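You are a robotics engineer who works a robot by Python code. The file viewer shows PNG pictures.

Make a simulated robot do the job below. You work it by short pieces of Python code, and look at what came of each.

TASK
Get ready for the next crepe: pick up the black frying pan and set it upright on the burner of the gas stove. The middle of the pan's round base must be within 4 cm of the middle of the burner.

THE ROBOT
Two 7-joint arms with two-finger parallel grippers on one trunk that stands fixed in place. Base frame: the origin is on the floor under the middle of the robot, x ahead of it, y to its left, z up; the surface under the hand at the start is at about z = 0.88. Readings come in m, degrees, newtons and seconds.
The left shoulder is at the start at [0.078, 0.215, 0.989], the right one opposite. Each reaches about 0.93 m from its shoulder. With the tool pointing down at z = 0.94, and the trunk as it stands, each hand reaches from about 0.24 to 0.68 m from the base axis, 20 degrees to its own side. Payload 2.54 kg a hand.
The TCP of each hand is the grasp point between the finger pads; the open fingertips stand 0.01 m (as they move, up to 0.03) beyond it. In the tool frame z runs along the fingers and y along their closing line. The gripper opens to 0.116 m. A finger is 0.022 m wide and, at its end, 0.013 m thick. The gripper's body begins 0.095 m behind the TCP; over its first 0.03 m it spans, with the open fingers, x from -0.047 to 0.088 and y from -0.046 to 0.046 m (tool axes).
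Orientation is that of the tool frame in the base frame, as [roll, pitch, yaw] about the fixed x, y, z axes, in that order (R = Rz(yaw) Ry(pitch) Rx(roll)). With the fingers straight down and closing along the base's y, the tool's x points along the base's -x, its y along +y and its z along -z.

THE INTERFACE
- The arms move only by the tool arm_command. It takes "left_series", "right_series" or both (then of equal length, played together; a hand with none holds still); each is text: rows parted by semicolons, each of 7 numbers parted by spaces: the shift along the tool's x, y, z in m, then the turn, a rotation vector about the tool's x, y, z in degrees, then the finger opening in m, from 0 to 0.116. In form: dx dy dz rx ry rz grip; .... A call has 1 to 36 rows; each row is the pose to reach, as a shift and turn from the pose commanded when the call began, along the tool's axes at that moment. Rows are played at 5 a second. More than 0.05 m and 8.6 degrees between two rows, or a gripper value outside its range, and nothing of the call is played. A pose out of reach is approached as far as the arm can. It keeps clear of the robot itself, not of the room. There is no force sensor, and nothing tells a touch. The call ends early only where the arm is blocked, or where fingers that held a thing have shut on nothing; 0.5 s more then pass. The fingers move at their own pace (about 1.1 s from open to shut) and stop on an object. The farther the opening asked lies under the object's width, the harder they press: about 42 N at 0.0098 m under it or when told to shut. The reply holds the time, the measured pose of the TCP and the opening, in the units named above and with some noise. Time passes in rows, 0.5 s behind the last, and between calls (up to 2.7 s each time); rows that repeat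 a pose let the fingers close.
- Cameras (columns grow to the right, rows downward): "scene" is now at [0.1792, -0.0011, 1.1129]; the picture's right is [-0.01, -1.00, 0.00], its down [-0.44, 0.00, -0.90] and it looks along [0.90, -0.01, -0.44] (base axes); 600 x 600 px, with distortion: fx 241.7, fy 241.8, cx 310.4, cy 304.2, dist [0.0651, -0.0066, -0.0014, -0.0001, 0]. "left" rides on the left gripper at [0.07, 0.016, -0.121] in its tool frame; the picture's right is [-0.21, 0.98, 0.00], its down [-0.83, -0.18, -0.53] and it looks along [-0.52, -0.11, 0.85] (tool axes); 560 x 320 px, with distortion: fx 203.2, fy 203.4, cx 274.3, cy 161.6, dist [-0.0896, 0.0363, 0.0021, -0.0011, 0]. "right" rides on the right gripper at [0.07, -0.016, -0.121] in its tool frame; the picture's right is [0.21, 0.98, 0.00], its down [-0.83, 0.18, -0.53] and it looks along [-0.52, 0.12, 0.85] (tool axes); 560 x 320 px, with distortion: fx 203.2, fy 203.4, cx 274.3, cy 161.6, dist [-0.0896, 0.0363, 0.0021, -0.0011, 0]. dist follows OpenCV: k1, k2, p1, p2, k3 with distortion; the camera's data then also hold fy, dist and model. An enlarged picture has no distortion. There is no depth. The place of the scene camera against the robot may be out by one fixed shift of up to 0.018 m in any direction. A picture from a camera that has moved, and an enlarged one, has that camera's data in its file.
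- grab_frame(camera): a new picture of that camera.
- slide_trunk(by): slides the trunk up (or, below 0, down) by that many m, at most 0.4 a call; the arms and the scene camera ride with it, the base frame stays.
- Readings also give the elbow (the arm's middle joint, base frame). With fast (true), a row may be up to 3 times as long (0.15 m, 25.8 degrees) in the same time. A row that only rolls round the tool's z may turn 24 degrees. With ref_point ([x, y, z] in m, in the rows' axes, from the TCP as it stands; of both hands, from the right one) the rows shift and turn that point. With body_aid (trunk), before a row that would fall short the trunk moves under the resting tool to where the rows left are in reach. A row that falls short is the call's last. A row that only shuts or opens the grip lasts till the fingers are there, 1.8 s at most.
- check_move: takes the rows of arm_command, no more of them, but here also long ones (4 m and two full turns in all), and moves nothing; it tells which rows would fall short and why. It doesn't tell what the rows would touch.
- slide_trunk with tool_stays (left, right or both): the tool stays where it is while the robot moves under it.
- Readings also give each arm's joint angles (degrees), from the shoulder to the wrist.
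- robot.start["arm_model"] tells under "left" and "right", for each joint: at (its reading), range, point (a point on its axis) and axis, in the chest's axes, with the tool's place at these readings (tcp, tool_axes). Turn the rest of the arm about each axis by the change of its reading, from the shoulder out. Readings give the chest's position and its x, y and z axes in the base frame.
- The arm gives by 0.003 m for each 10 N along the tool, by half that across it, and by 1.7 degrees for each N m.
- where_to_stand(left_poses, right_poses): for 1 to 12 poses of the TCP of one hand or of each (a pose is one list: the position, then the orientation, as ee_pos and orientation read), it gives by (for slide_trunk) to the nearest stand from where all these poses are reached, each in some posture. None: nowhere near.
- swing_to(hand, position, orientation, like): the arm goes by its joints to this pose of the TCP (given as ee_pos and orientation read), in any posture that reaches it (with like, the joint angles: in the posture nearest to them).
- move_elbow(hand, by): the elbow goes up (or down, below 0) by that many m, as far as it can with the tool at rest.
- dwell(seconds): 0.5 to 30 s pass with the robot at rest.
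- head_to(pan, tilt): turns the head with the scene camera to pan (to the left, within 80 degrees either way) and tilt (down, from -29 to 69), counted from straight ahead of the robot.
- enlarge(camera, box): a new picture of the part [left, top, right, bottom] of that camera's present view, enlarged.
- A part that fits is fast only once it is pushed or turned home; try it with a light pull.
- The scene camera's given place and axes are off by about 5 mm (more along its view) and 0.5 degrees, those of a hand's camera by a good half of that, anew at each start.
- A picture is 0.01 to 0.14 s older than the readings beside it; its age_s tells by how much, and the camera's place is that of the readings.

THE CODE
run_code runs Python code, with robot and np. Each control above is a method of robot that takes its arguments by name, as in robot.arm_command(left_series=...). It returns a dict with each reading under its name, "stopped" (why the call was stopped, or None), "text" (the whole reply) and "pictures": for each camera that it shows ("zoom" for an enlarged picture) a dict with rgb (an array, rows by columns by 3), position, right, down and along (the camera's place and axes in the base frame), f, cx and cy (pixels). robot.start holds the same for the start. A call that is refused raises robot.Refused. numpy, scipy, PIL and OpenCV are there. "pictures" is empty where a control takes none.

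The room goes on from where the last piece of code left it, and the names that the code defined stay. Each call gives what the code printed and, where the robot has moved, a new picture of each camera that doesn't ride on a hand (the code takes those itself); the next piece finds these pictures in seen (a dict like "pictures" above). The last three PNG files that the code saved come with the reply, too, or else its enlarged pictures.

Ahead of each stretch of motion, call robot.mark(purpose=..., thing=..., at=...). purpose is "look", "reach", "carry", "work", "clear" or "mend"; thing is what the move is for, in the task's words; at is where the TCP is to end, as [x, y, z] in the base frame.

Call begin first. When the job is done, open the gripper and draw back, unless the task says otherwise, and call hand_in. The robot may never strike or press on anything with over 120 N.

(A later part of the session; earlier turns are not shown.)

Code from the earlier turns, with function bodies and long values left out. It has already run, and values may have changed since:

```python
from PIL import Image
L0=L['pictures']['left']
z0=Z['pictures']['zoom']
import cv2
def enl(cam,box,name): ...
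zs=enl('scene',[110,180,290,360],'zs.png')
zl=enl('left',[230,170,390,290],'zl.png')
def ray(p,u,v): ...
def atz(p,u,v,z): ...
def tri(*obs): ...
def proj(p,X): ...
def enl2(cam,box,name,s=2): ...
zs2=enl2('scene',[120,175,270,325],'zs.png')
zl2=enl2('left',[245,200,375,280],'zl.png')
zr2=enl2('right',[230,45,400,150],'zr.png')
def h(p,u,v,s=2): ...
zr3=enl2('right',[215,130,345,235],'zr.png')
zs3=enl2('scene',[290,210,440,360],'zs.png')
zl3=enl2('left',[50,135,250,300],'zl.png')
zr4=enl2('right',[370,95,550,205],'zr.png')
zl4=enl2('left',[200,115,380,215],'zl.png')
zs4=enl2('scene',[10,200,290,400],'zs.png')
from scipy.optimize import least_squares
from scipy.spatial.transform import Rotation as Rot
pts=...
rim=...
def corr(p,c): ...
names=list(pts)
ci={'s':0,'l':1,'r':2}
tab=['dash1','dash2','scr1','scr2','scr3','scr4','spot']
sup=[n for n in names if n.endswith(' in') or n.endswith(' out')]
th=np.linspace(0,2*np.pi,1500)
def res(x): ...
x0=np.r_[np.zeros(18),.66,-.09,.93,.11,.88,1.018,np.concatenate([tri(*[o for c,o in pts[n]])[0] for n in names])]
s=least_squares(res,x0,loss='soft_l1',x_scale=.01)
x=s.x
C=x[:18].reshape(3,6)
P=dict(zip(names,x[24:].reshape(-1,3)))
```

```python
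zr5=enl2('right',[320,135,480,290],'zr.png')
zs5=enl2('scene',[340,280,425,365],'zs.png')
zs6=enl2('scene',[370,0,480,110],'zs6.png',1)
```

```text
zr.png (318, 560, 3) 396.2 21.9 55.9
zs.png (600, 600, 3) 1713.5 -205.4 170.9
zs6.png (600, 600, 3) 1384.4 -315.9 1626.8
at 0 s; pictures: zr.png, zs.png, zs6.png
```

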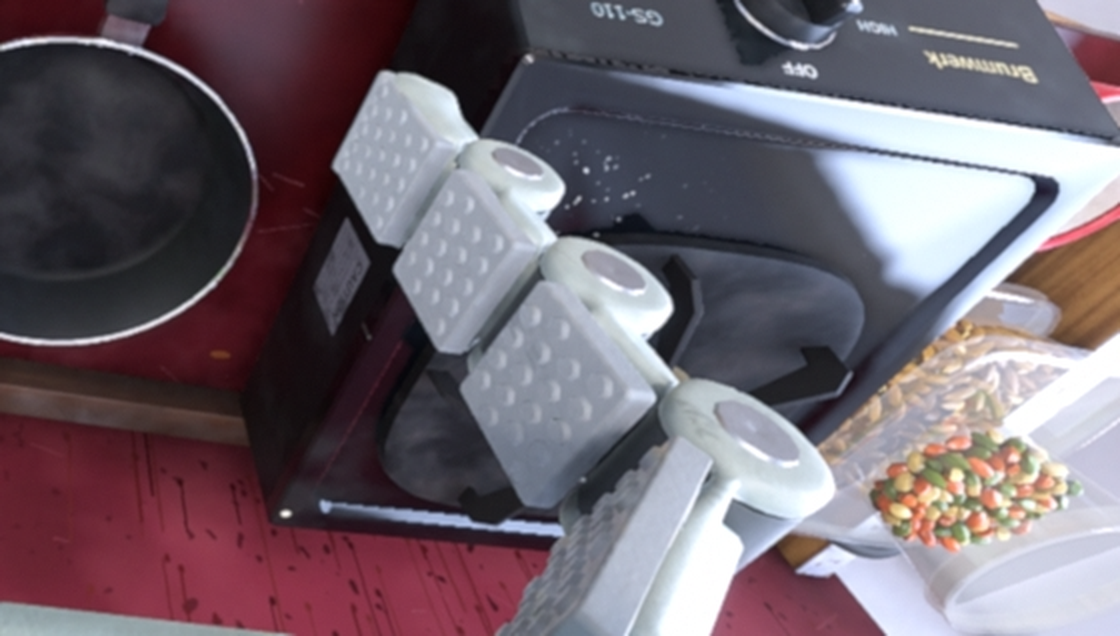

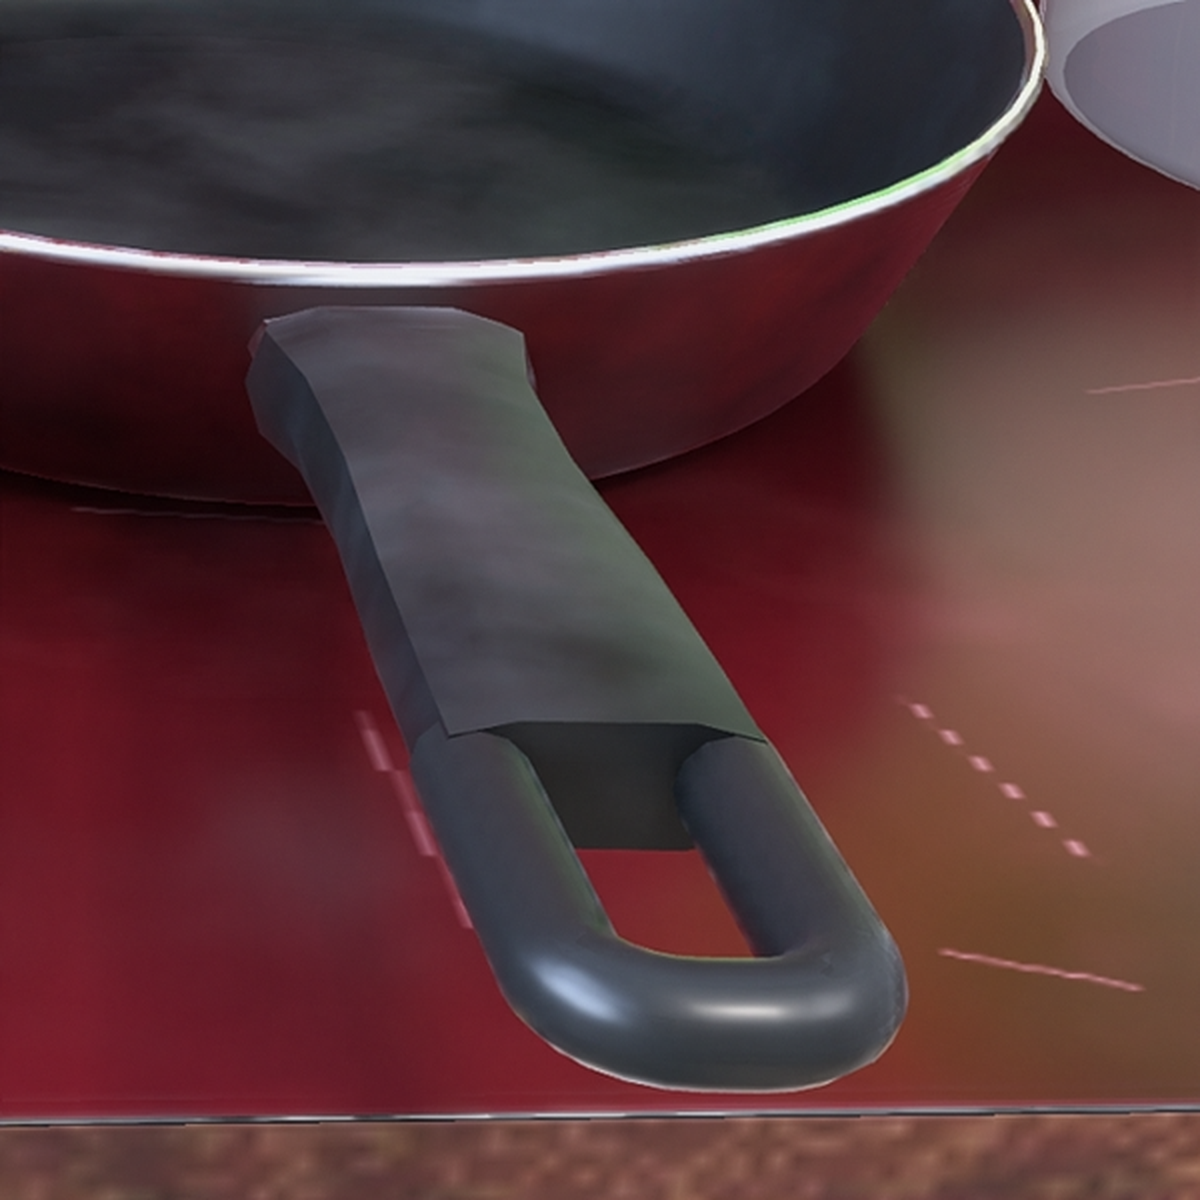

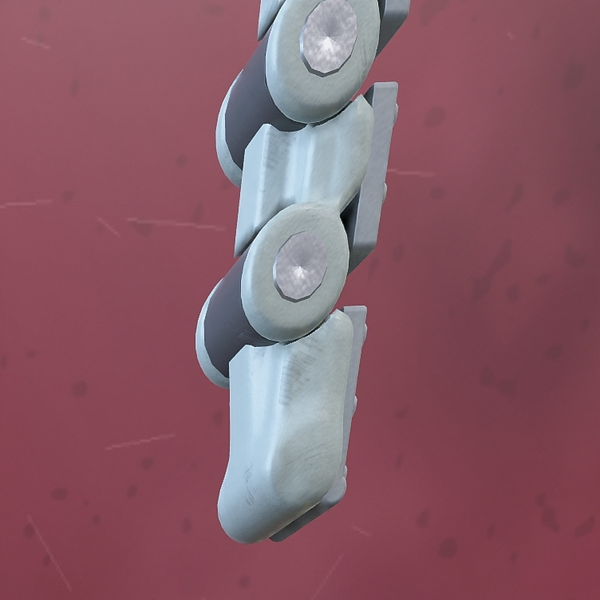

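```python
def Rm(o): return Rot.from_euler('xyz',o,degrees=True).as_matrix()
p0=np.array(robot.start['right_ee_pos']);Rs=Rm(robot.start['right_orientation'])
for q in [(385,73),(332,165),(381,243),(455,150),(458,170),(394,268),(440,350),(535,250),(543,281),(461,388),(527,505),(655,398)]:
    o,d=ray(*h(zr5,*q));o=Rs.T@(o-p0);d=Rs.T@d;print(q,o+d*(0.058-o[1])/d[1])
zc=corr(zs5,C[0])
for q in [(600,722),(640,849),(445,737),(766,742)]:
    o,d=ray(zc,*h(zs5,*q)[1:]);print(o+d*(0.437-o[0])/d[0])
for q in [(380,307),(265,322),(247,385),(260,435),(524,335),(535,385)]:
    o,d=ray(zc,*h(zs5,*q)[1:]);print(o+d*(0.547-o[0])/d[0])
Rdown=np.diag([-1.,1,-1])
def ori(tilt,yaw): return Rot.from_euler('z',yaw,degrees=True).as_matrix()@Rot.from_euler('y',-tilt,degrees=True).as_matrix()@Rdown
def eul(R): return list(Rot.from_matrix(R).as_euler('xyz',degrees=True))
def rows(pc,Rc,poses):
    return '; '.join(' '.join('%.5f'%v for v in np.r_[Rc.T@(np.array(p)-pc),Rot.from_matrix(Rc.T@R).as_rotvec(degrees=True),g]) for p,R,g in poses)
for tilt in(10,20,25):
  for yaw in (20,35):
    poses=[([.49,-.085,1.01],ori(tilt,-3),.07),([.522,-.084,.935],ori(tilt,-3),.07),([.40,-.07,.98],ori(tilt,-3),.07),([.40,-.06,1.1],ori(tilt,0),.07),
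     ([.696-.16*np.cos(np.radians(yaw)),.234-.16*np.sin(np.radians(yaw)),1.12],ori(tilt,yaw),.07),([.696-.16*np.cos(np.radians(yaw)),.234-.16*np.sin(np.radians(yaw)),1.08],ori(tilt,yaw),.07)]
    print(tilt,yaw,robot.check_move(right_series=rows(p0,Rs,poses))['text'])
```

```text
(385, 73) [0.0146 0.058  0.004 ]
(332, 165) [-0.0074  0.058   0.0057]
(381, 243) [-0.0056  0.058  -0.0189]
(455, 150) [ 0.0166  0.058  -0.0226]
(458, 170) [ 0.0149  0.058  -0.0254]
(394, 268) [-0.0056  0.058  -0.0248]
(440, 350) [-0.0052  0.058  -0.042 ]
(535, 250) [ 0.0171  0.058  -0.045 ]
(543, 281) [ 0.0153  0.058  -0.0487]
(461, 388) [-0.0051  0.058  -0.0486]
(527, 505) [-0.0045  0.058  -0.0656]
(655, 398) [ 0.0177  0.058  -0.0675]
[ 0.437 -0.079  0.948]
[ 0.437  -0.0844  0.9343]
[ 0.437  -0.0652  0.9466]
[ 0.437  -0.0943  0.9457]
[ 0.547  -0.0838  0.937 ]
[ 0.547  -0.0701  0.9351]
[ 0.547  -0.0686  0.9266]
[ 0.547  -0.0707  0.9198]
[ 0.547  -0.1015  0.9331]
[ 0.547  -0.1036  0.9263]
10 20 every row is in reach
10 35 every row is in reach
20 20 every row is in reach
20 35 every row is in reach
25 20 every row is in reach
25 35 every row is in reach
at 0 s; pictures: scene
```

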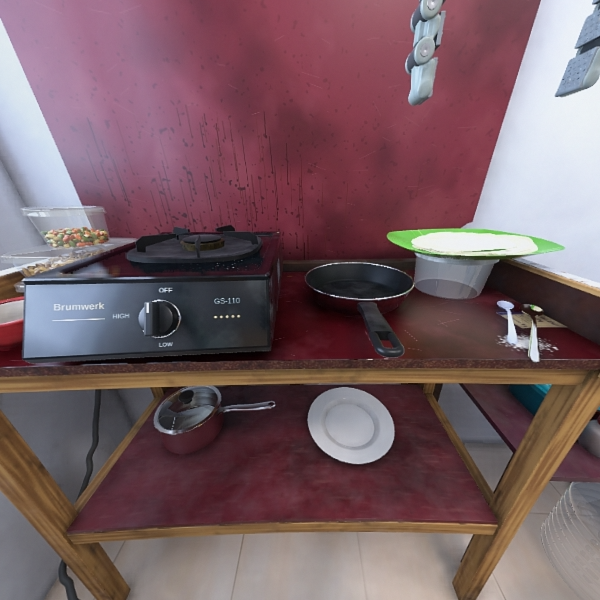

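```python
from scipy.spatial.transform import Slerp
from scipy.interpolate import PchipInterpolator
cmd={'p':p0.copy(),'R':Rs.copy(),'g':.116}
def play(poses):
    r=robot.arm_command(right_series=rows(cmd['p'],cmd['R'],poses))
    cmd.update(p=np.array(poses[-1][0],float),R=poses[-1][1],g=poses[-1][2]);print(r['text']);print('aim',cmd['p'],np.round(eul(cmd['R']),1));return r
def line(p,R,g,n):
    sl=Slerp([0,1],Rot.from_matrix([cmd['R'],R]));t=np.arange(1,n+1)/n;s=t*t*(3-2*t)
    return [(cmd['p']+(np.array(p)-cmd['p'])*a,sl(a).as_matrix(),cmd['g']+(g-cmd['g'])*a) for a in s]
Rg=ori(20,-3);H=np.array([.525,-.0845,.930]);G=H-.014*Rg[:,2];pre=G-.06*Rg[:,2]
robot.mark(purpose='reach',thing='black frying pan',at=[float(v) for v in G])
r1=play(line(pre,Rg,.06,9))
R1=robot.grab_frame(camera='right')['pictures']['right']
def overlay(p,Xs,name,s=2):
    im=cv2.resize(p['rgb'],None,fx=s,fy=s,interpolation=cv2.INTER_CUBIC)
    for u,v in proj(p,np.array(Xs)): cv2.circle(im,(int((u+.5)*s),int((v+.5)*s)),3,(255,255,0),-1)
    Image.fromarray(im).save(name)
ring=[[.6813+.1149*np.cos(a),-.0923+.1149*np.sin(a),.9324] for a in np.linspace(0,6.28,24)]
overlay(R1,[P[n] for n in('shL','shR','neckL','neckR','tip')]+[H]+ring,'r.png')
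zr6=enl2('right',[170,70,400,250],'zr.png')
```

```text
clock: 2.3
left_ee_pos: [0.3354, 0.2316, 1.183]
left_orientation: [180.0, 0.0, 180.0]
left_grip_width: 0.1162
left_joint angles: [0.0, 141.6, 44.6, 93.9, -28.6, 112.5, -140.3]
left_elbow: [0.0901, 0.4205, 1.2744]
right_ee_pos: [0.5015, -0.0836, 0.9986]
right_orientation: [179.9, 20.2, 177.0]
right_grip_width: 0.0615
right_joint angles: [144.6, 31.4, -114.8, 108.9, -63.8, 77.5, -109.2]
right_elbow: [0.263, -0.3773, 1.2346]
right joints allow a turn about the tool's z of: [300.0, -70.0]
trunk travel left (down, up): [-0.226, 0.063]
chest position: [0.0476, -0.0007, 0.9896]
chest axes: [[1.0, 0.0, 0.0001], [0.0, 1.0, 0.0001], [-0.0001, -0.0001, 1.0]]
head pan, tilt: [-0.6, 26.1]
aim [ 0.4997 -0.0832  0.9995] [-180.   20.  177.]
zr.png (318, 560, 3) 343.7 259.8 162.7
at 2 s; pictures: scene, r.png, zr.png
```

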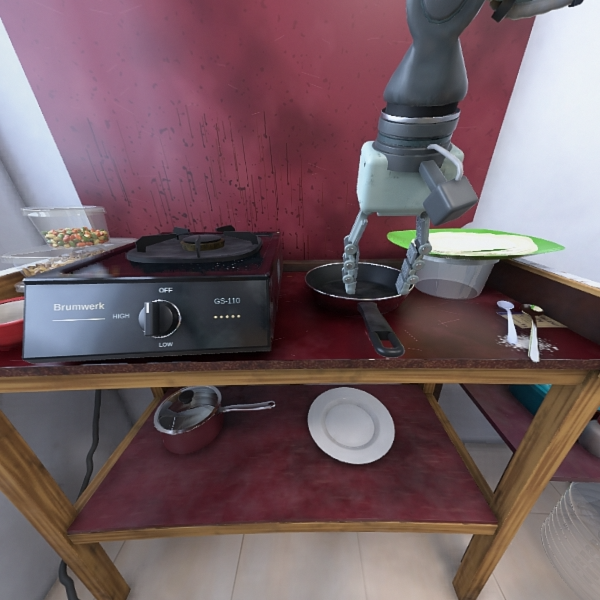

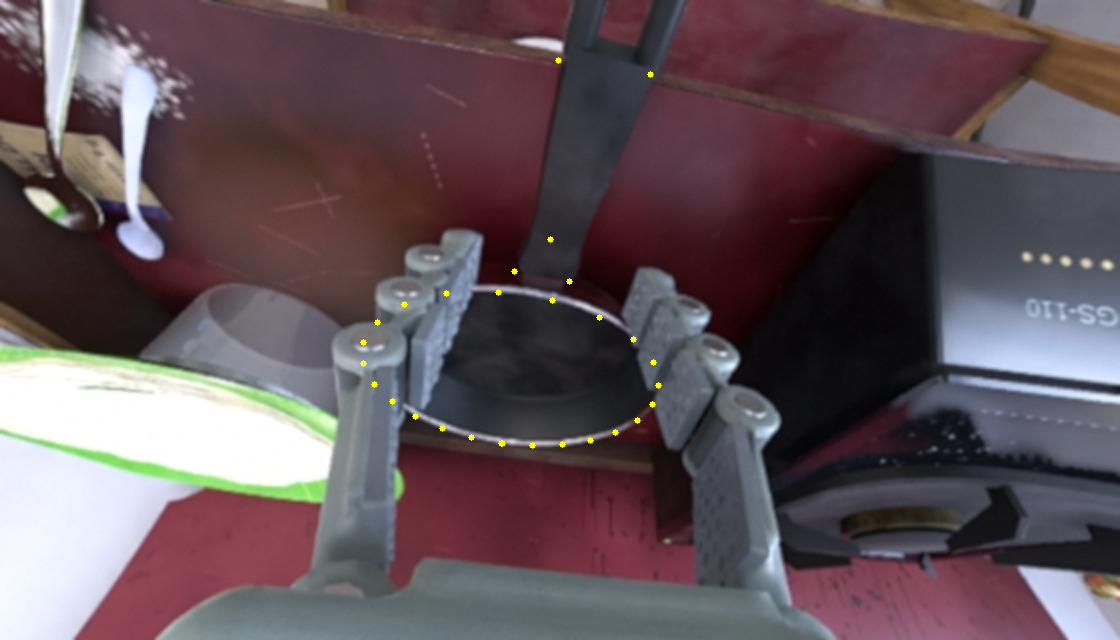

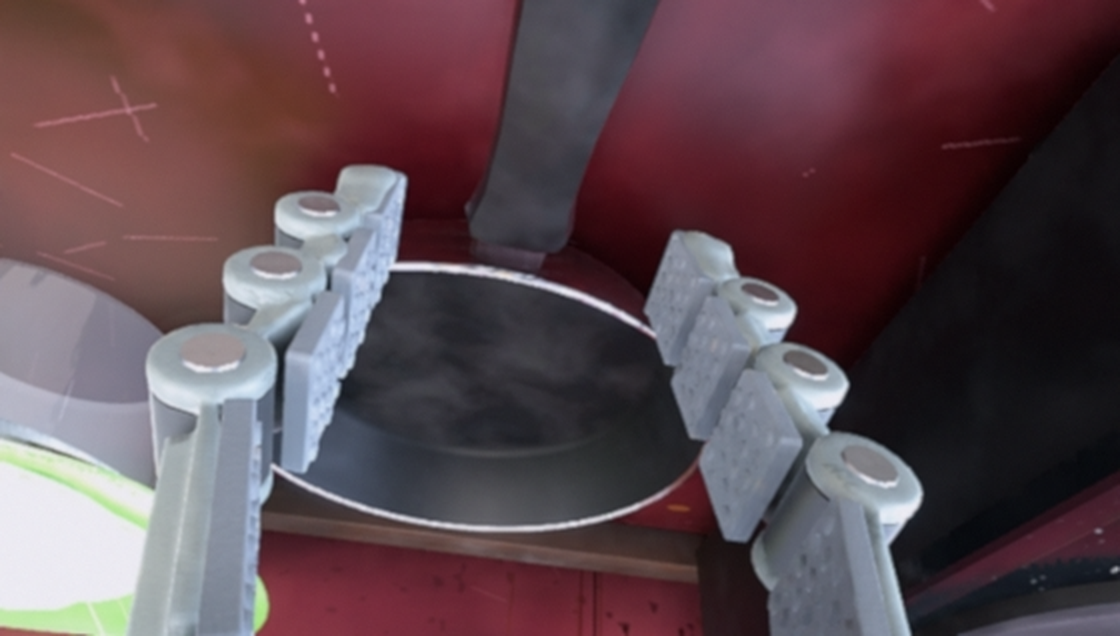

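```python
def corr(p,c):
    q=dict(p);A=np.stack([p['right'],p['down'],p['along']],1);M=Rot.from_rotvec(A@c[3:]).as_matrix();q['position']=p['position']+A@c[:3]
    for k in('right','down','along'):q[k]=M@p[k]
    return q
print(R1['position'],zr6['position'],R1['age_s'])
for n,q in {'dash1':(333,90),'scr1':(217,239),'scr2':(125,237),'spot':(678,508),'neckL':(566,247),'neckR':(472,232)}.items(): pts[n].append(('r',h(zr6,*q)))
for n,q in {'dotR':(1027,257),'dotL':(1108,266),'shL':(657,69),'shR':(565,54),'dash2':(424,135),'scr3':(465,106),'scr4':(427,85)}.items(): pts[n].append(('r',h(R1,*q)))
rim+=[('r',h(zr6,*q)) for q in[(400,266),(500,274),(600,305),(650,333),(690,470),(600,518),(500,528),(400,519),(300,482)]]
x0=x.copy();x0[:18]=0
s=least_squares(res,x0,loss='soft_l1',x_scale=.01);x=s.x
print(s.cost,len(s.fun),np.abs(s.fun).max());C=x[:18].reshape(3,6);print(C[:,:3],np.degrees(C[:,3:]));print('rim,table,sup',x[18:24])
P=dict(zip(names,x[24:].reshape(-1,3)))
for n in ('shL','shR','neckL','neckR','tip','cap'):print(n,P[n])
print('burner',np.mean([P[n] for n in sup],0))
pp=np.array(r1['right_ee_pos']);RR=Rm(r1['right_orientation'])
for cam in(zr6,corr(zr6,C[2])):
  for q in [(675,232),(645,312),(668,364),(712,283),(710,297),(672,380),(692,438),(748,345)]:
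    o,d=ray(cam,*h(zr6,*q)[1:]);o=RR.T@(o-pp);d=RR.T@d;print(q,o+d*(0.0308-o[1])/d[1])
  for q in [(675,232),(406,175),(712,283),(383,212)]:
    o,d=ray(cam,*h(zr6,*q)[1:]);o=RR.T@(o-pp);d=RR.T@d;print(' x',q,o+d*(0.011-o[0])/d[0])
```

```text
[ 0.3917 -0.0941  1.0878] [ 0.3917 -0.0941  1.0878] 0.041
23.039895469664888 224 2.3162762354651116
[[-0.0133  0.0043 -0.0025]
 [ 0.0013 -0.0019  0.0007]
 [-0.0022 -0.0001  0.0038]] [[-0.0081 -0.6272  0.2424]
 [-0.0227  0.0506 -0.3306]
 [ 0.127   0.0549 -0.0841]]
rim,table,sup [ 0.6872 -0.0913  0.9253  0.1161  0.8766  1.0235]
shL [ 0.4385 -0.0645  0.9414]
shR [ 0.4406 -0.094   0.9395]
neckL [ 0.55   -0.0691  0.9287]
neckR [ 0.5508 -0.0994  0.9275]
tip [ 0.3951 -0.0768  0.9419]
cap [0.6971 0.2386 1.0106]
burner [0.6999 0.2382 1.0235]
(675, 232) [0.0179 0.0308 0.0168]
(645, 312) [-0.0032  0.0308  0.0171]
(668, 364) [-0.0006  0.0308 -0.0076]
(712, 283) [ 0.0211  0.0308 -0.0123]
(710, 297) [ 0.019   0.0308 -0.0139]
(672, 380) [-0.001   0.0308 -0.0126]
(692, 438) [-0.0005  0.0308 -0.0302]
(748, 345) [ 0.0221  0.0308 -0.0339]
 x (675, 232) [0.011  0.0368 0.0344]
 x (406, 175) [ 0.011  -0.03    0.0352]
 x (712, 283) [0.011  0.0401 0.0095]
 x (383, 212) [ 0.011  -0.0315  0.012 ]
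(675, 232) [0.0139 0.0308 0.0253]
(645, 312) [-0.0079  0.0308  0.0256]
(668, 364) [-0.0052  0.0308 -0.0001]
(712, 283) [ 0.0172  0.0308 -0.0049]
(710, 297) [ 0.0151  0.0308 -0.0065]
(672, 380) [-0.0056  0.0308 -0.0052]
(692, 438) [-0.0051  0.0308 -0.0234]
(748, 345) [ 0.0182  0.0308 -0.0273]
 x (675, 232) [0.011  0.0333 0.0328]
 x (406, 175) [ 0.011  -0.0312  0.0333]
 x (712, 283) [0.011  0.0366 0.0086]
 x (383, 212) [ 0.011  -0.0327  0.0108]
at 2 s; pictures: none, as the robot has not moved
```

```python
H=np.array([.528,-.0838,.925]);G=H-.015*Rg[:,2]
robot.mark(purpose='reach',thing='black frying pan',at=[float(v) for v in G])
ps=line(G,Rg,.052,5)+[(G,Rg,0.)]
r2=play(ps)
R2=robot.grab_frame(camera='right')['pictures']['right']
zr7=enl2('right',[170,70,400,250],'zr.png')
zs7=enl2('scene',[290,210,440,360],'zs.png')
```

```text
clock: 4.7
left_ee_pos: [0.3354, 0.2317, 1.183]
left_orientation: [180.0, 0.0, 180.0]
left_grip_width: 0.1162
left_joint angles: [0.0, 141.5, 44.6, 94.1, -28.6, 112.3, -140.2]
left_elbow: [0.0937, 0.4237, 1.2731]
right_ee_pos: [0.5246, -0.0834, 0.9384]
right_orientation: [179.9, 20.1, 177.0]
right_grip_width: 0.0344
right_joint angles: [139.1, 30.3, -118.8, 110.7, -70.4, 71.0, -106.8]
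right_elbow: [0.2874, -0.3768, 1.2183]
right joints allow a turn about the tool's z of: [290.0, -70.0]
trunk travel left (down, up): [-0.226, 0.063]
chest position: [0.0489, -0.0004, 0.9909]
chest axes: [[1.0, 0.0, 0.0], [0.0, 1.0, 0.0], [0.0, 0.0, 1.0]]
head pan, tilt: [-0.6, 26.1]
aim [ 0.5229 -0.0835  0.9391] [-180.   20.  177.]
zr.png (318, 560, 3) 343.7 259.8 162.7
zs.png (600, 600, 3) 975.3 84.1 375.5
at 5 s; pictures: scene, zr.png, zs.png
```

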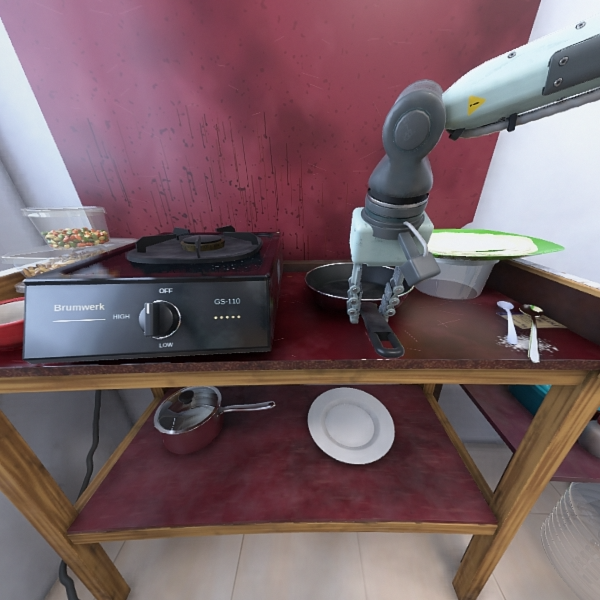

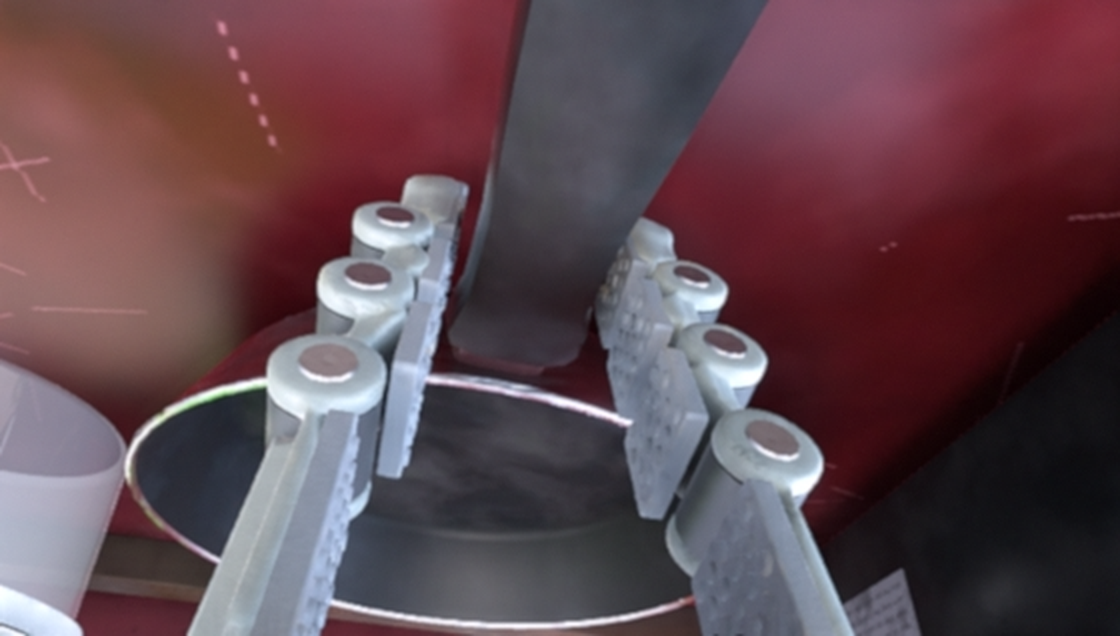

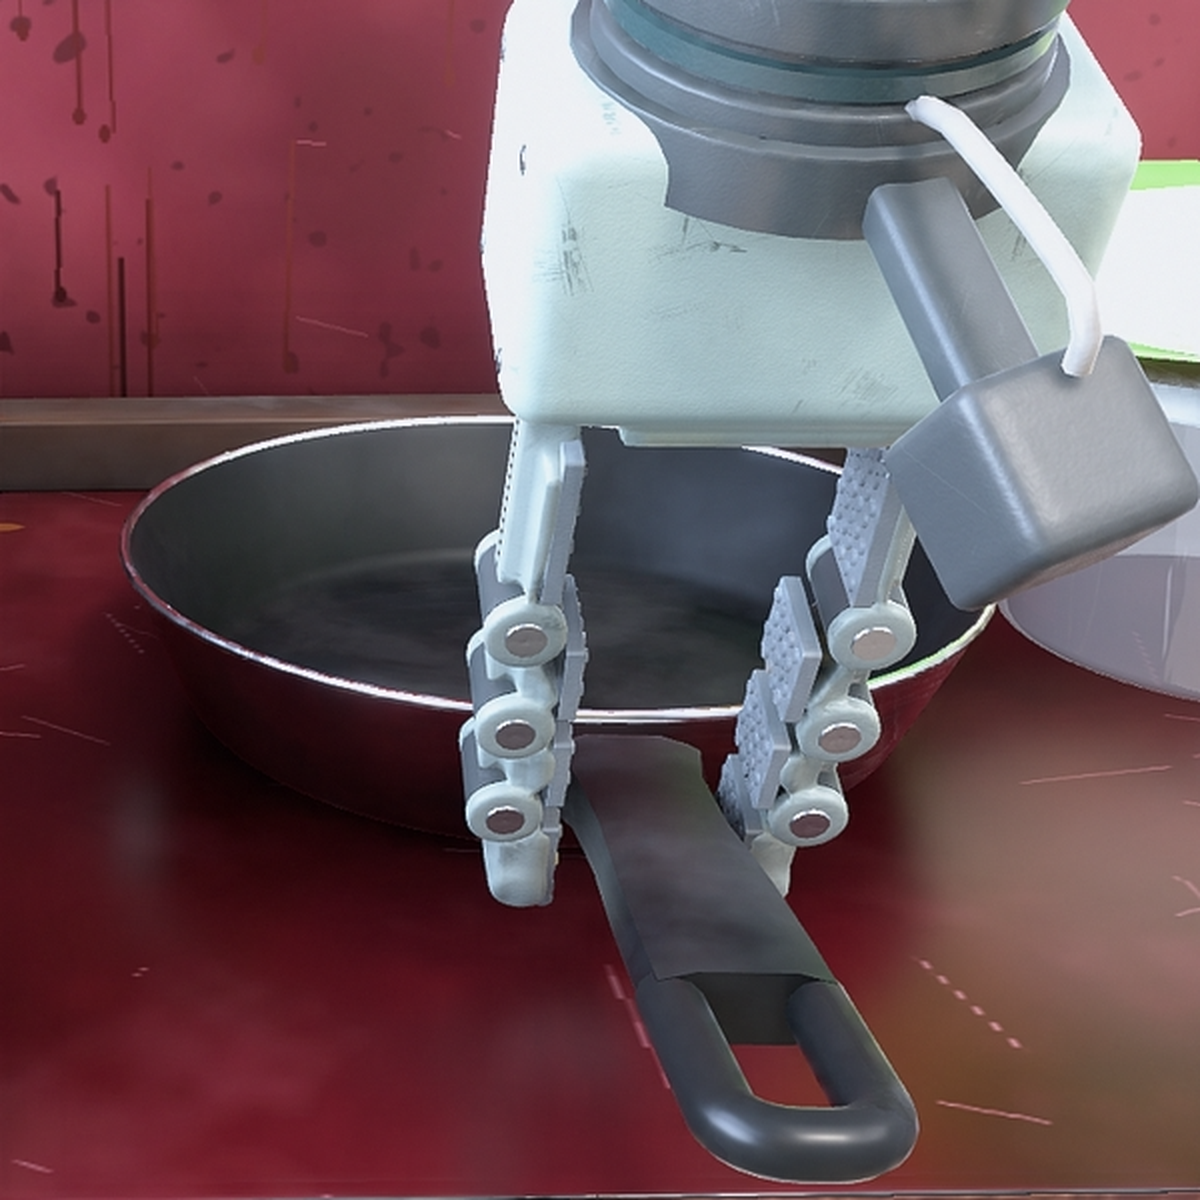

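```python
zr8=enl2('right',[240,120,340,190],'zr.png')
zs8=enl2('scene',[340,280,400,340],'zs.png')
print(robot.grab_frame(camera='scene').keys())
```

```text
zr.png (318, 560, 3) 911.9 207.7 189.5
zs.png (600, 600, 3) 2423.9 -294.0 241.7
dict_keys(['stopped', 'text', 'taken', 'pictures'])
at 5 s; pictures: zr.png, zs.png
```

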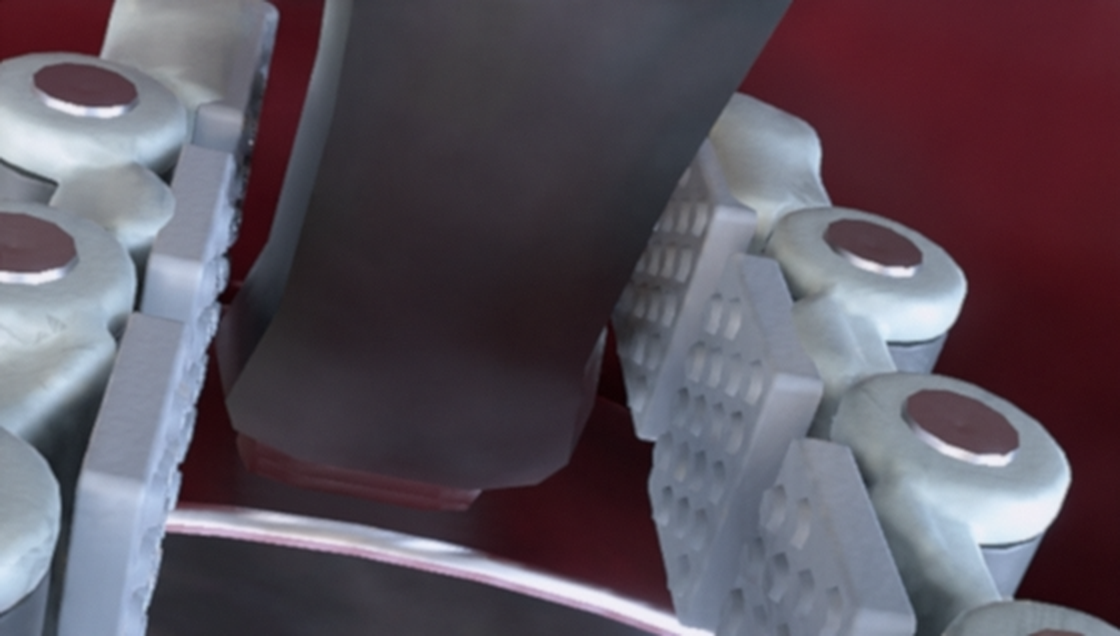

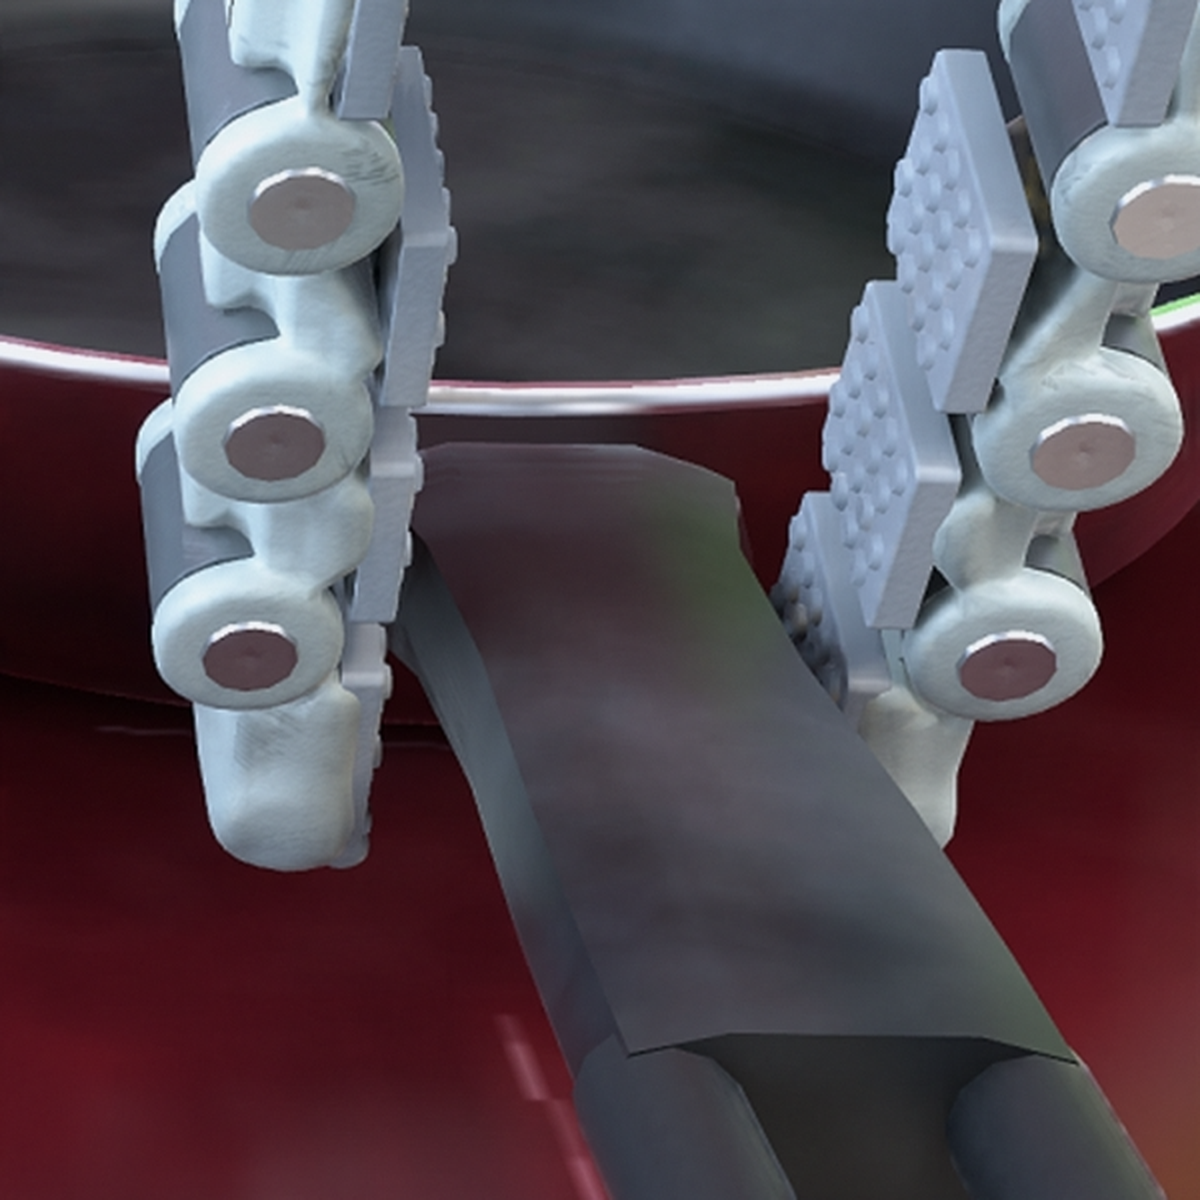

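```python
def spline(way,n,g):
    # way: list of (pos, tilt, yaw), first = current
    W=np.array([np.r_[p,t,y] for p,t,y in way]);d=np.r_[0,np.cumsum(np.linalg.norm(np.diff(W[:,:3],axis=0),axis=1))];f=PchipInterpolator(d/d[-1],W)
    tt=np.linspace(0,1,1001);v=np.minimum(1,np.minimum(tt,1-tt)/.3);ss=np.cumsum(v);ss/=ss[-1]
    return [(w[:3],ori(w[3],w[4]),g) for w in f(np.interp(np.arange(1,n+1)/n,tt,ss))]
robot.mark(purpose='carry',thing='black frying pan',at=[.556,.156,1.085])
r3=play(spline([(G,20,-3),(G+[-.008,.003,.018],20,-3),(G+[-.045,.014,.032],20,-3)],6,0.))
zr9=enl2('right',[170,70,400,250],'zr.png')
zs9=enl2('scene',[270,200,440,370],'zs.png')
```

```text
clock: 6.2
left_ee_pos: [0.3357, 0.2316, 1.1829]
left_orientation: [180.0, 0.0, 180.0]
left_grip_width: 0.1162
left_joint angles: [0.0, 141.7, 44.6, 93.8, -28.6, 112.5, -140.3]
left_elbow: [0.0906, 0.4204, 1.2723]
right_ee_pos: [0.4779, -0.0706, 0.9702]
right_orientation: [-180.0, 20.2, 177.0]
right_grip_width: 0.0344
right_joint angles: [144.6, 30.3, -115.0, 114.6, -65.2, 74.4, -103.1]
right_elbow: [0.2638, -0.3773, 1.2387]
right joints allow a turn about the tool's z of: [300.0, -70.0]
trunk travel left (down, up): [-0.226, 0.063]
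chest position: [0.0478, -0.0005, 0.9892]
chest axes: [[1.0, 0.0, -0.0003], [0.0, 1.0, 0.0], [0.0003, 0.0, 1.0]]
head pan, tilt: [-0.6, 26.1]
aim [ 0.4779 -0.0695  0.9711] [-180.   20.  177.]
zr.png (318, 560, 3) 343.7 259.8 162.7
zs.png (600, 600, 3) 863.0 144.6 366.3
at 6 s; pictures: scene, zr.png, zs.png
```

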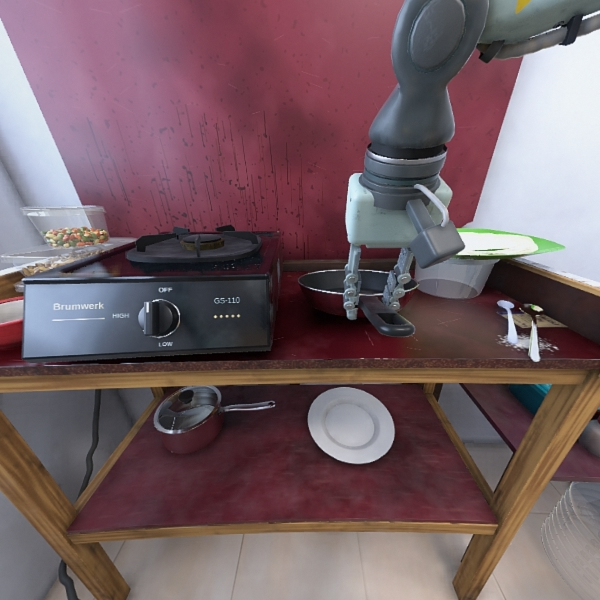

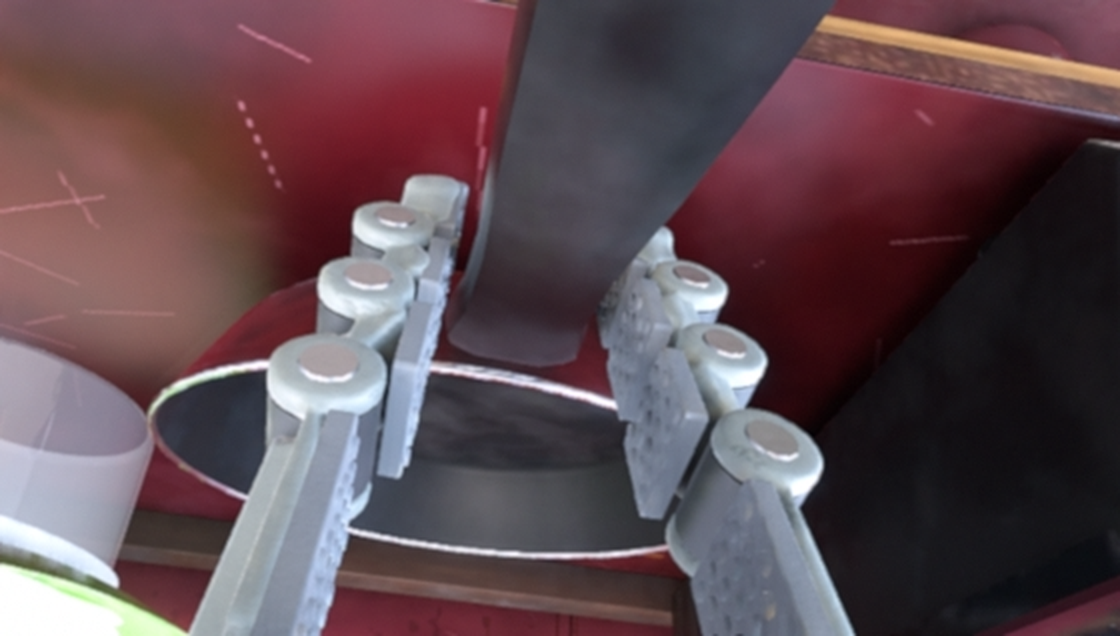

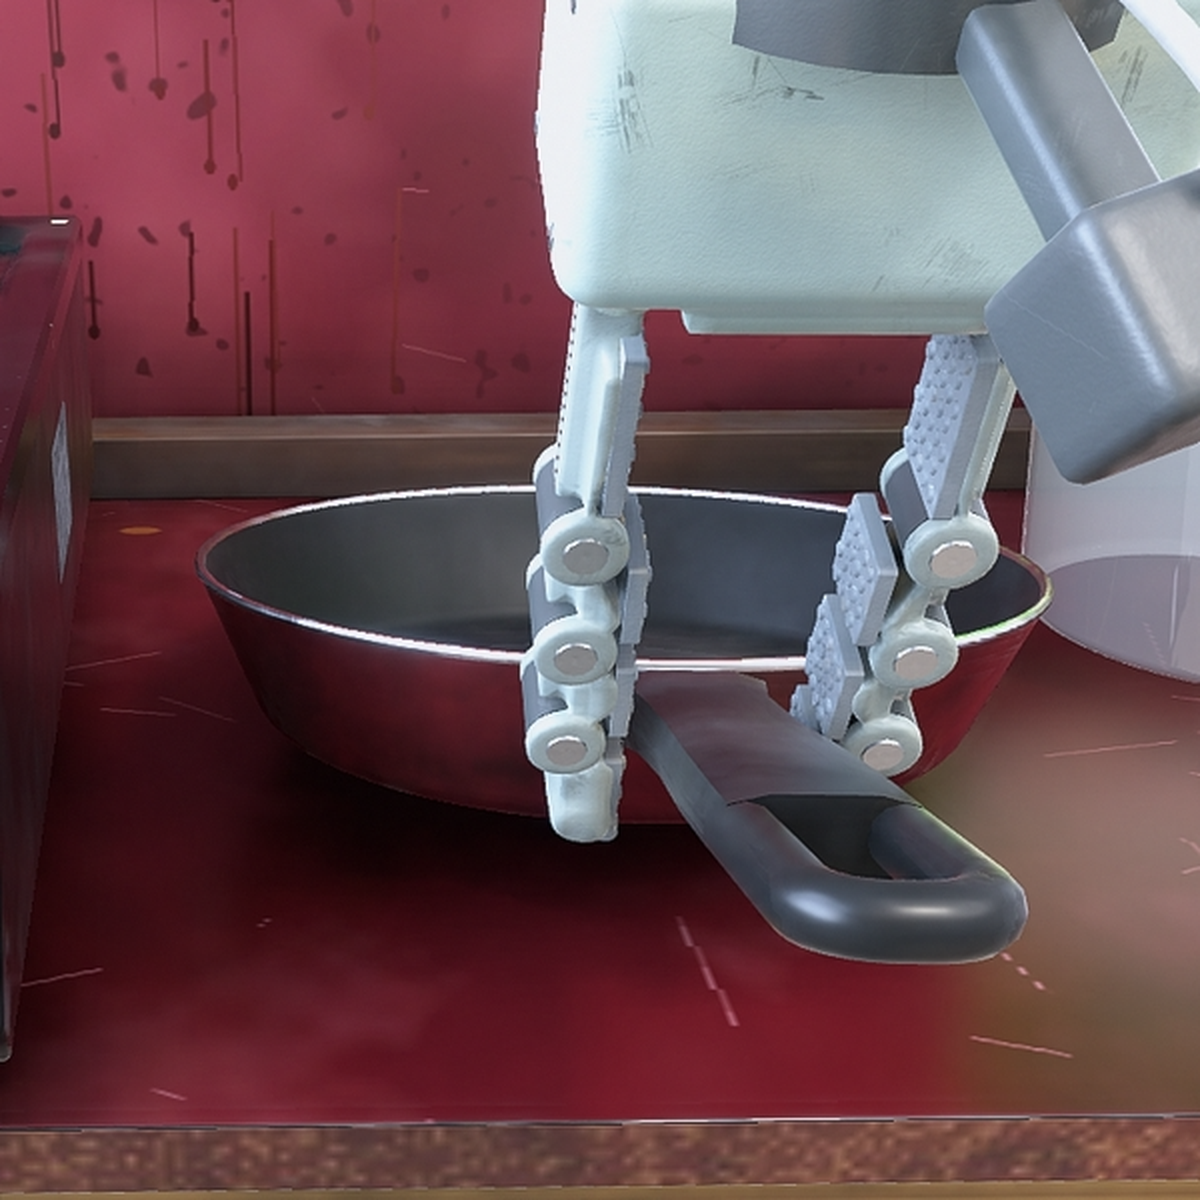

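```python
RAD=x[21];ZT=x[22];RIMH=x[20]-x[22]
def fitrim(obs,c0):
    def f(y):
        n=np.array([y[3],y[4],1.]);n/=np.linalg.norm(n);o=[]
        for c,(p,u,v) in obs:
            a,d=ray(corr(p,C[ci[c]]),u,v)
            e1=np.cross([0,1,0],n);e1/=np.linalg.norm(e1);e2=np.cross(n,e1)
            Q=y[:3]+RAD*(np.outer(np.cos(th),e1)+np.outer(np.sin(th),e2));uv=proj(corr(p,C[ci[c]]),Q)
            i=np.argmin(np.linalg.norm(uv[:-1]-[u,v],axis=1));t=uv[i+1]-uv[i];t/=np.linalg.norm(t);w=np.array([u,v])-uv[i]
            o.append(t[0]*w[1]-t[1]*w[0])
        return o
    s=least_squares(f,np.r_[c0],x_scale=.01);y=s.x
    print('rim centre',y[:3],'normal lean x,y deg',np.degrees(np.arctan(y[3:])),'rms',np.sqrt(np.mean(s.fun**2)));return y
obs=[('s',h(zs9,*q)) for q in[(198,565),(260,518),(400,494),(520,489),(700,493),(830,508),(1010,553),(1050,590),(1000,630),(760,664),(500,657),(350,635),(250,605)]]+\
 [('r',h(zr9,*q)) for q in[(152,418),(200,378),(260,366),(450,369),(540,382),(610,404),(660,549),(550,555),(400,540),(240,494),(180,460)]]
y=fitrim(obs,[.64,-.078,.94,.12,0])
print('far base edge z',y[2]-RIMH-.092*y[3],'table',ZT)
```

```text
rim centre [ 0.6407 -0.0778  0.9372] normal lean x,y deg [ 8.3785 -0.272 ] rms 0.8525519408552796
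far base edge z 0.8748801480100162 table 0.8765667100330192
at 6 s; pictures: none, as the robot has not moved
```

```python
cs=lambda p,u,v:(corr(p,C[0]),)+h(p,u,v)[1:]
cl=lambda p,u,v:(corr(p,C[1]),)+h(p,u,v)[1:]
cr=lambda p,u,v:(corr(p,C[2]),)+h(p,u,v)[1:]
print('table edge',[atz(*cr(zr9,*q),ZT) for q in[(800,60),(1110,118)]],[atz(*cr(R1,*q),ZT) for q in[(220,3),(550,58)]],[atz(*cs(zs9,*q),ZT) for q in[(100,1127),(1100,1116)]])
print('apron edge (if 3cm lower)',[atz(*cr(zr9,*q),ZT-.02) for q in[(830,17),(1110,72)]])
print('stove back corner',tri(cs(zs4,1152,288),cl(zl2,210,625)),'front',tri(cl(zl4,92,497),cr(zr4,183,312),cs(zs4,1100,482)))
print('stove side foot',[atz(*cr(zr9,*q),ZT+.008) for q in[(1090,142),(830,420)]])
for z in(.99,1.0):print(z,[atz(*cr(zr3,*q),z)[:2] for q in [(20,140),(170,195),(265,250),(310,340),(330,450),(305,570)]])
def hframe(psi,slope=7):
    return Rot.from_euler('z',psi,degrees=True).as_matrix()@Rot.from_euler('y',slope,degrees=True).as_matrix()
def hori(psi,roll,tilt,slope=7):
    return hframe(psi,slope)@Rot.from_euler('x',roll,degrees=True).as_matrix()@ori(tilt,0)
psi=8;u=np.array([np.cos(np.radians(psi)),np.sin(np.radians(psi)),0]);PC=np.array([.597,-.060,0])
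G1=PC-.1635*u+[0,0,G[2]];G2=PC-.172*u+[0,0,.9255]
print(G1,G2,eul(hori(psi,0,27)),eul(ori(20,psi)),eul(hori(psi,90,33)))
B=np.array([.699,.237,0]);u2=lambda a:np.array([np.cos(np.radians(a)),np.sin(np.radians(a)),0])
for a in(0,8,20):
  poses=[(G1,ori(20,psi),0)]+[(G1+(G2-G1)*t,hori(psi,90*t,27+6*t),.07) for t in np.linspace(0,1,13)[1:]]+[(G2+[0,0,.19],hori(psi,90,33),0),(B-.172*u2(a)+[0,0,1.115],hori(a,90,33),0),(B-.172*u2(a)+[0,0,1.07],hori(a,90,33),0)]
  print(a,robot.check_move(right_series=rows(cmd['p'],cmd['R'],poses))['text'])
```

```text
table edge [array([ 0.4654, -0.0023,  0.8766]), array([0.4652, 0.0906, 0.8766])] [array([ 0.4655, -0.2498,  0.8766]), array([ 0.4628, -0.1001,  0.8766])] [array([0.4641, 0.0534, 0.8766]), array([ 0.465 , -0.1564,  0.8766])]
apron edge (if 3cm lower) [array([0.4615, 0.0086, 0.8566]), array([0.4616, 0.0972, 0.8566])]
stove back corner (array([0.8527, 0.0952, 0.9959]), [np.float64(0.0003557449608971934), np.float64(0.00035574496089749814)]) front (array([0.5046, 0.0725, 0.9957]), [np.float64(0.0007417893756117103), np.float64(0.0004134138211101022), np.float64(0.0008225363865114721)])
stove side foot [array([0.469 , 0.084 , 0.8846]), array([0.627 , 0.0905, 0.8846])]
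0.99 [array([ 0.5956, -0.275 ]), array([ 0.6054, -0.2306]), array([ 0.6196, -0.2003]), array([ 0.6525, -0.182 ]), array([ 0.7002, -0.1691]), array([ 0.7639, -0.1701])]
1.0 [array([ 0.589 , -0.2716]), array([ 0.5985, -0.2285]), array([ 0.6122, -0.1992]), array([ 0.644 , -0.1816]), array([ 0.6902, -0.169 ]), array([ 0.7519, -0.17  ])]
[ 0.4351 -0.0828  0.9391] [ 0.4267 -0.0839  0.9255] [np.float64(179.99999999999997), np.float64(20.000000000000004), np.float64(-172.0)] [np.float64(179.99999999999997), np.float64(20.000000000000004), np.float64(-172.0)] [np.float64(93.82585949462704), np.float64(-5.866344504982431), np.float64(154.80389685181663)]
0 every row is in reach
8 every row is in reach
20 every row is in reach
at 6 s; pictures: scene
```

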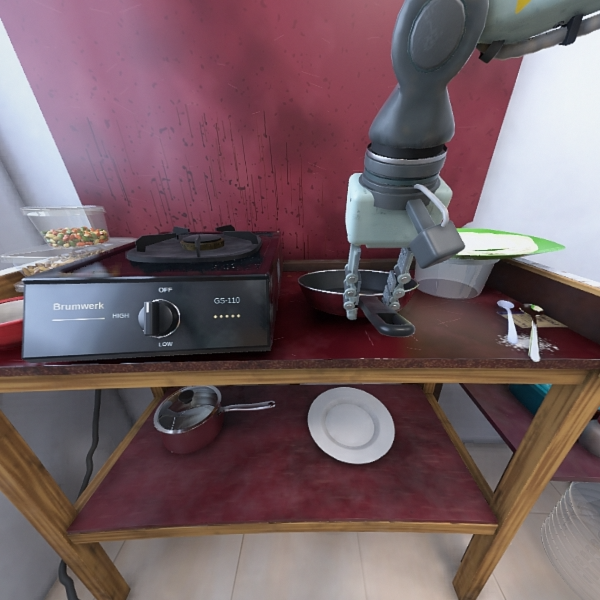

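```python
zl5=enl2('left',[0,0,200,125],'zl.png')
L1=robot.grab_frame(camera='left')['pictures']['left'];Image.fromarray(L1['rgb']).resize((1120,640),Image.LANCZOS).save('l.png')
for z in(0,):print('base',[atz(*h(L0,*q),z) for q in[(296,135),(285,165),(265,75)]])
for z in(.7,.8,.9,1.0):print(z,'lid',[atz(*h(L0,*q),z)[:2] for q in[(215,180),(150,80),(30,18),(140,222),(30,170)]],'thing',atz(*h(L0,78,140),z)[:2])
am=robot.start['arm_model']['right'];ch=np.array(r3['chest position'])
def fk(q):
    T=np.eye(4);ptsj=[]
    for a,p,q0,qi in zip(am['axis'],am['point'],am['at'],q):
        ptsj.append((T@np.r_[p,1])[:3]+ch);M=np.eye(4);M[:3,:3]=Rot.from_rotvec(np.array(a)*np.radians(qi-q0)).as_matrix();M[:3,3]=p-M[:3,:3]@p;T=T@M
    return (T@np.r_[am['tcp'],1])[:3]+ch,T[:3,:3]@np.array(am['tool_axes']).T,ptsj
def ik(p,R,q0):
    f=lambda q:np.r_[(fk(q)[0]-p)*1000,Rot.from_matrix(fk(q)[1].T@R).as_rotvec(degrees=True)*3,(q-q0)*.03]
    lo,hi=np.array(am['range']).T;return least_squares(f,np.clip(q0,lo+.1,hi-.1),bounds=(lo,hi)).x
q=np.array(r3['right_joint angles'])
for p,R,g in poses:
    q=ik(p,R,q);o=fk(q);print(np.round(q),'elbow',o[2][3],'wrist',o[2][5])
```

```text
zl.png (318, 560, 3) 482.0 705.1 406.3
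base [array([ 0.2409, -0.5338,  0.    ]), array([ 0.3119, -0.6141, -0.    ]), array([ 0.076 , -0.5383,  0.    ])]
0.7 lid [array([ 0.2802, -0.2687]), array([ 0.1492, -0.2688]), array([ 0.076 , -0.3506]), array([ 0.3094, -0.4286]), array([ 0.2131, -0.5172])] thing [ 0.1914 -0.4199]
0.8 lid [array([ 0.2777, -0.1834]), array([ 0.1683, -0.1835]), array([ 0.1072, -0.2518]), array([ 0.302 , -0.3169]), array([ 0.2216, -0.3909])] thing [ 0.2035 -0.3097]
0.9 lid [array([ 0.2751, -0.0982]), array([ 0.1874, -0.0983]), array([ 0.1384, -0.153 ]), array([ 0.2946, -0.2053]), array([ 0.2301, -0.2646])] thing [ 0.2156 -0.1994]
1.0 lid [array([ 0.2725, -0.013 ]), array([ 0.2064, -0.013 ]), array([ 0.1696, -0.0543]), array([ 0.2872, -0.0936]), array([ 0.2386, -0.1383])] thing [ 0.2277 -0.0892]
[ 144.   37. -114.  126.  -68.   71. -108.] elbow [ 0.2529 -0.4131  1.2198] wrist [ 0.3555 -0.0939  1.1599]
[ 143.   43. -114.  128.  -68.   66. -107.] elbow [ 0.245  -0.4401  1.2002] wrist [ 0.3565 -0.1213  1.1563]
[ 142.   48. -115.  130.  -69.   62. -107.] elbow [ 0.2357 -0.4649  1.1783] wrist [ 0.3569 -0.148   1.1492]
[ 141.   54. -115.  132.  -69.   57. -107.] elbow [ 0.2249 -0.4871  1.1549] wrist [ 0.3568 -0.1736  1.1387]
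[ 139.   59. -115.  133.  -69.   53. -107.] elbow [ 0.2128 -0.5066  1.1304] wrist [ 0.3561 -0.1976  1.1251]
[ 137.   64. -116.  135.  -69.   47. -108.] elbow [ 0.1995 -0.5229  1.1057] wrist [ 0.3548 -0.2198  1.1086]
[ 134.   69. -117.  136.  -69.   42. -109.] elbow [ 0.1853 -0.5361  1.0817] wrist [ 0.3528 -0.2396  1.0895]
[ 132.   74. -117.  138.  -68.   36. -111.] elbow [ 0.1707 -0.5462  1.0592] wrist [ 0.3502 -0.2569  1.068 ]
[ 128.   78. -118.  139.  -66.   30. -114.] elbow [ 0.1563 -0.5535  1.0392] wrist [ 0.347  -0.2713  1.0448]
[ 124.   81. -119.  140.  -61.   24. -119.] elbow [ 0.1432 -0.5583  1.0221] wrist [ 0.3431 -0.2826  1.02  ]
[ 119.   84. -119.  140.  -52.   17. -130.] elbow [ 0.1324 -0.5613  1.0082] wrist [ 0.3387 -0.2907  0.9942]
[ 108.   85. -113.  141.  -31.   12. -151.] elbow [ 0.1248 -0.5628  0.9961] wrist [ 0.3337 -0.2954  0.9679]
[  46.   85.  -56.  141.  -12.   10. -172.] elbow [ 0.1178 -0.563   0.9664] wrist [ 0.3285 -0.2966  0.942 ]
[ 87.  80. -55. 135. -54.  26. -96.] elbow [ 0.1553 -0.5573  0.9962] wrist [ 0.3284 -0.2969  1.131 ]
[ 99.  29. -78. 103. -76.  18. -86.] elbow [ 0.3902 -0.3654  1.0425] wrist [ 0.4855 -0.0505  1.1306]
[ 96.  30. -81. 105. -80.  14. -86.] elbow [ 0.3898 -0.3715  1.0241] wrist [ 0.4854 -0.0505  1.0856]
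at 6 s; pictures: zl.png, l.png
```

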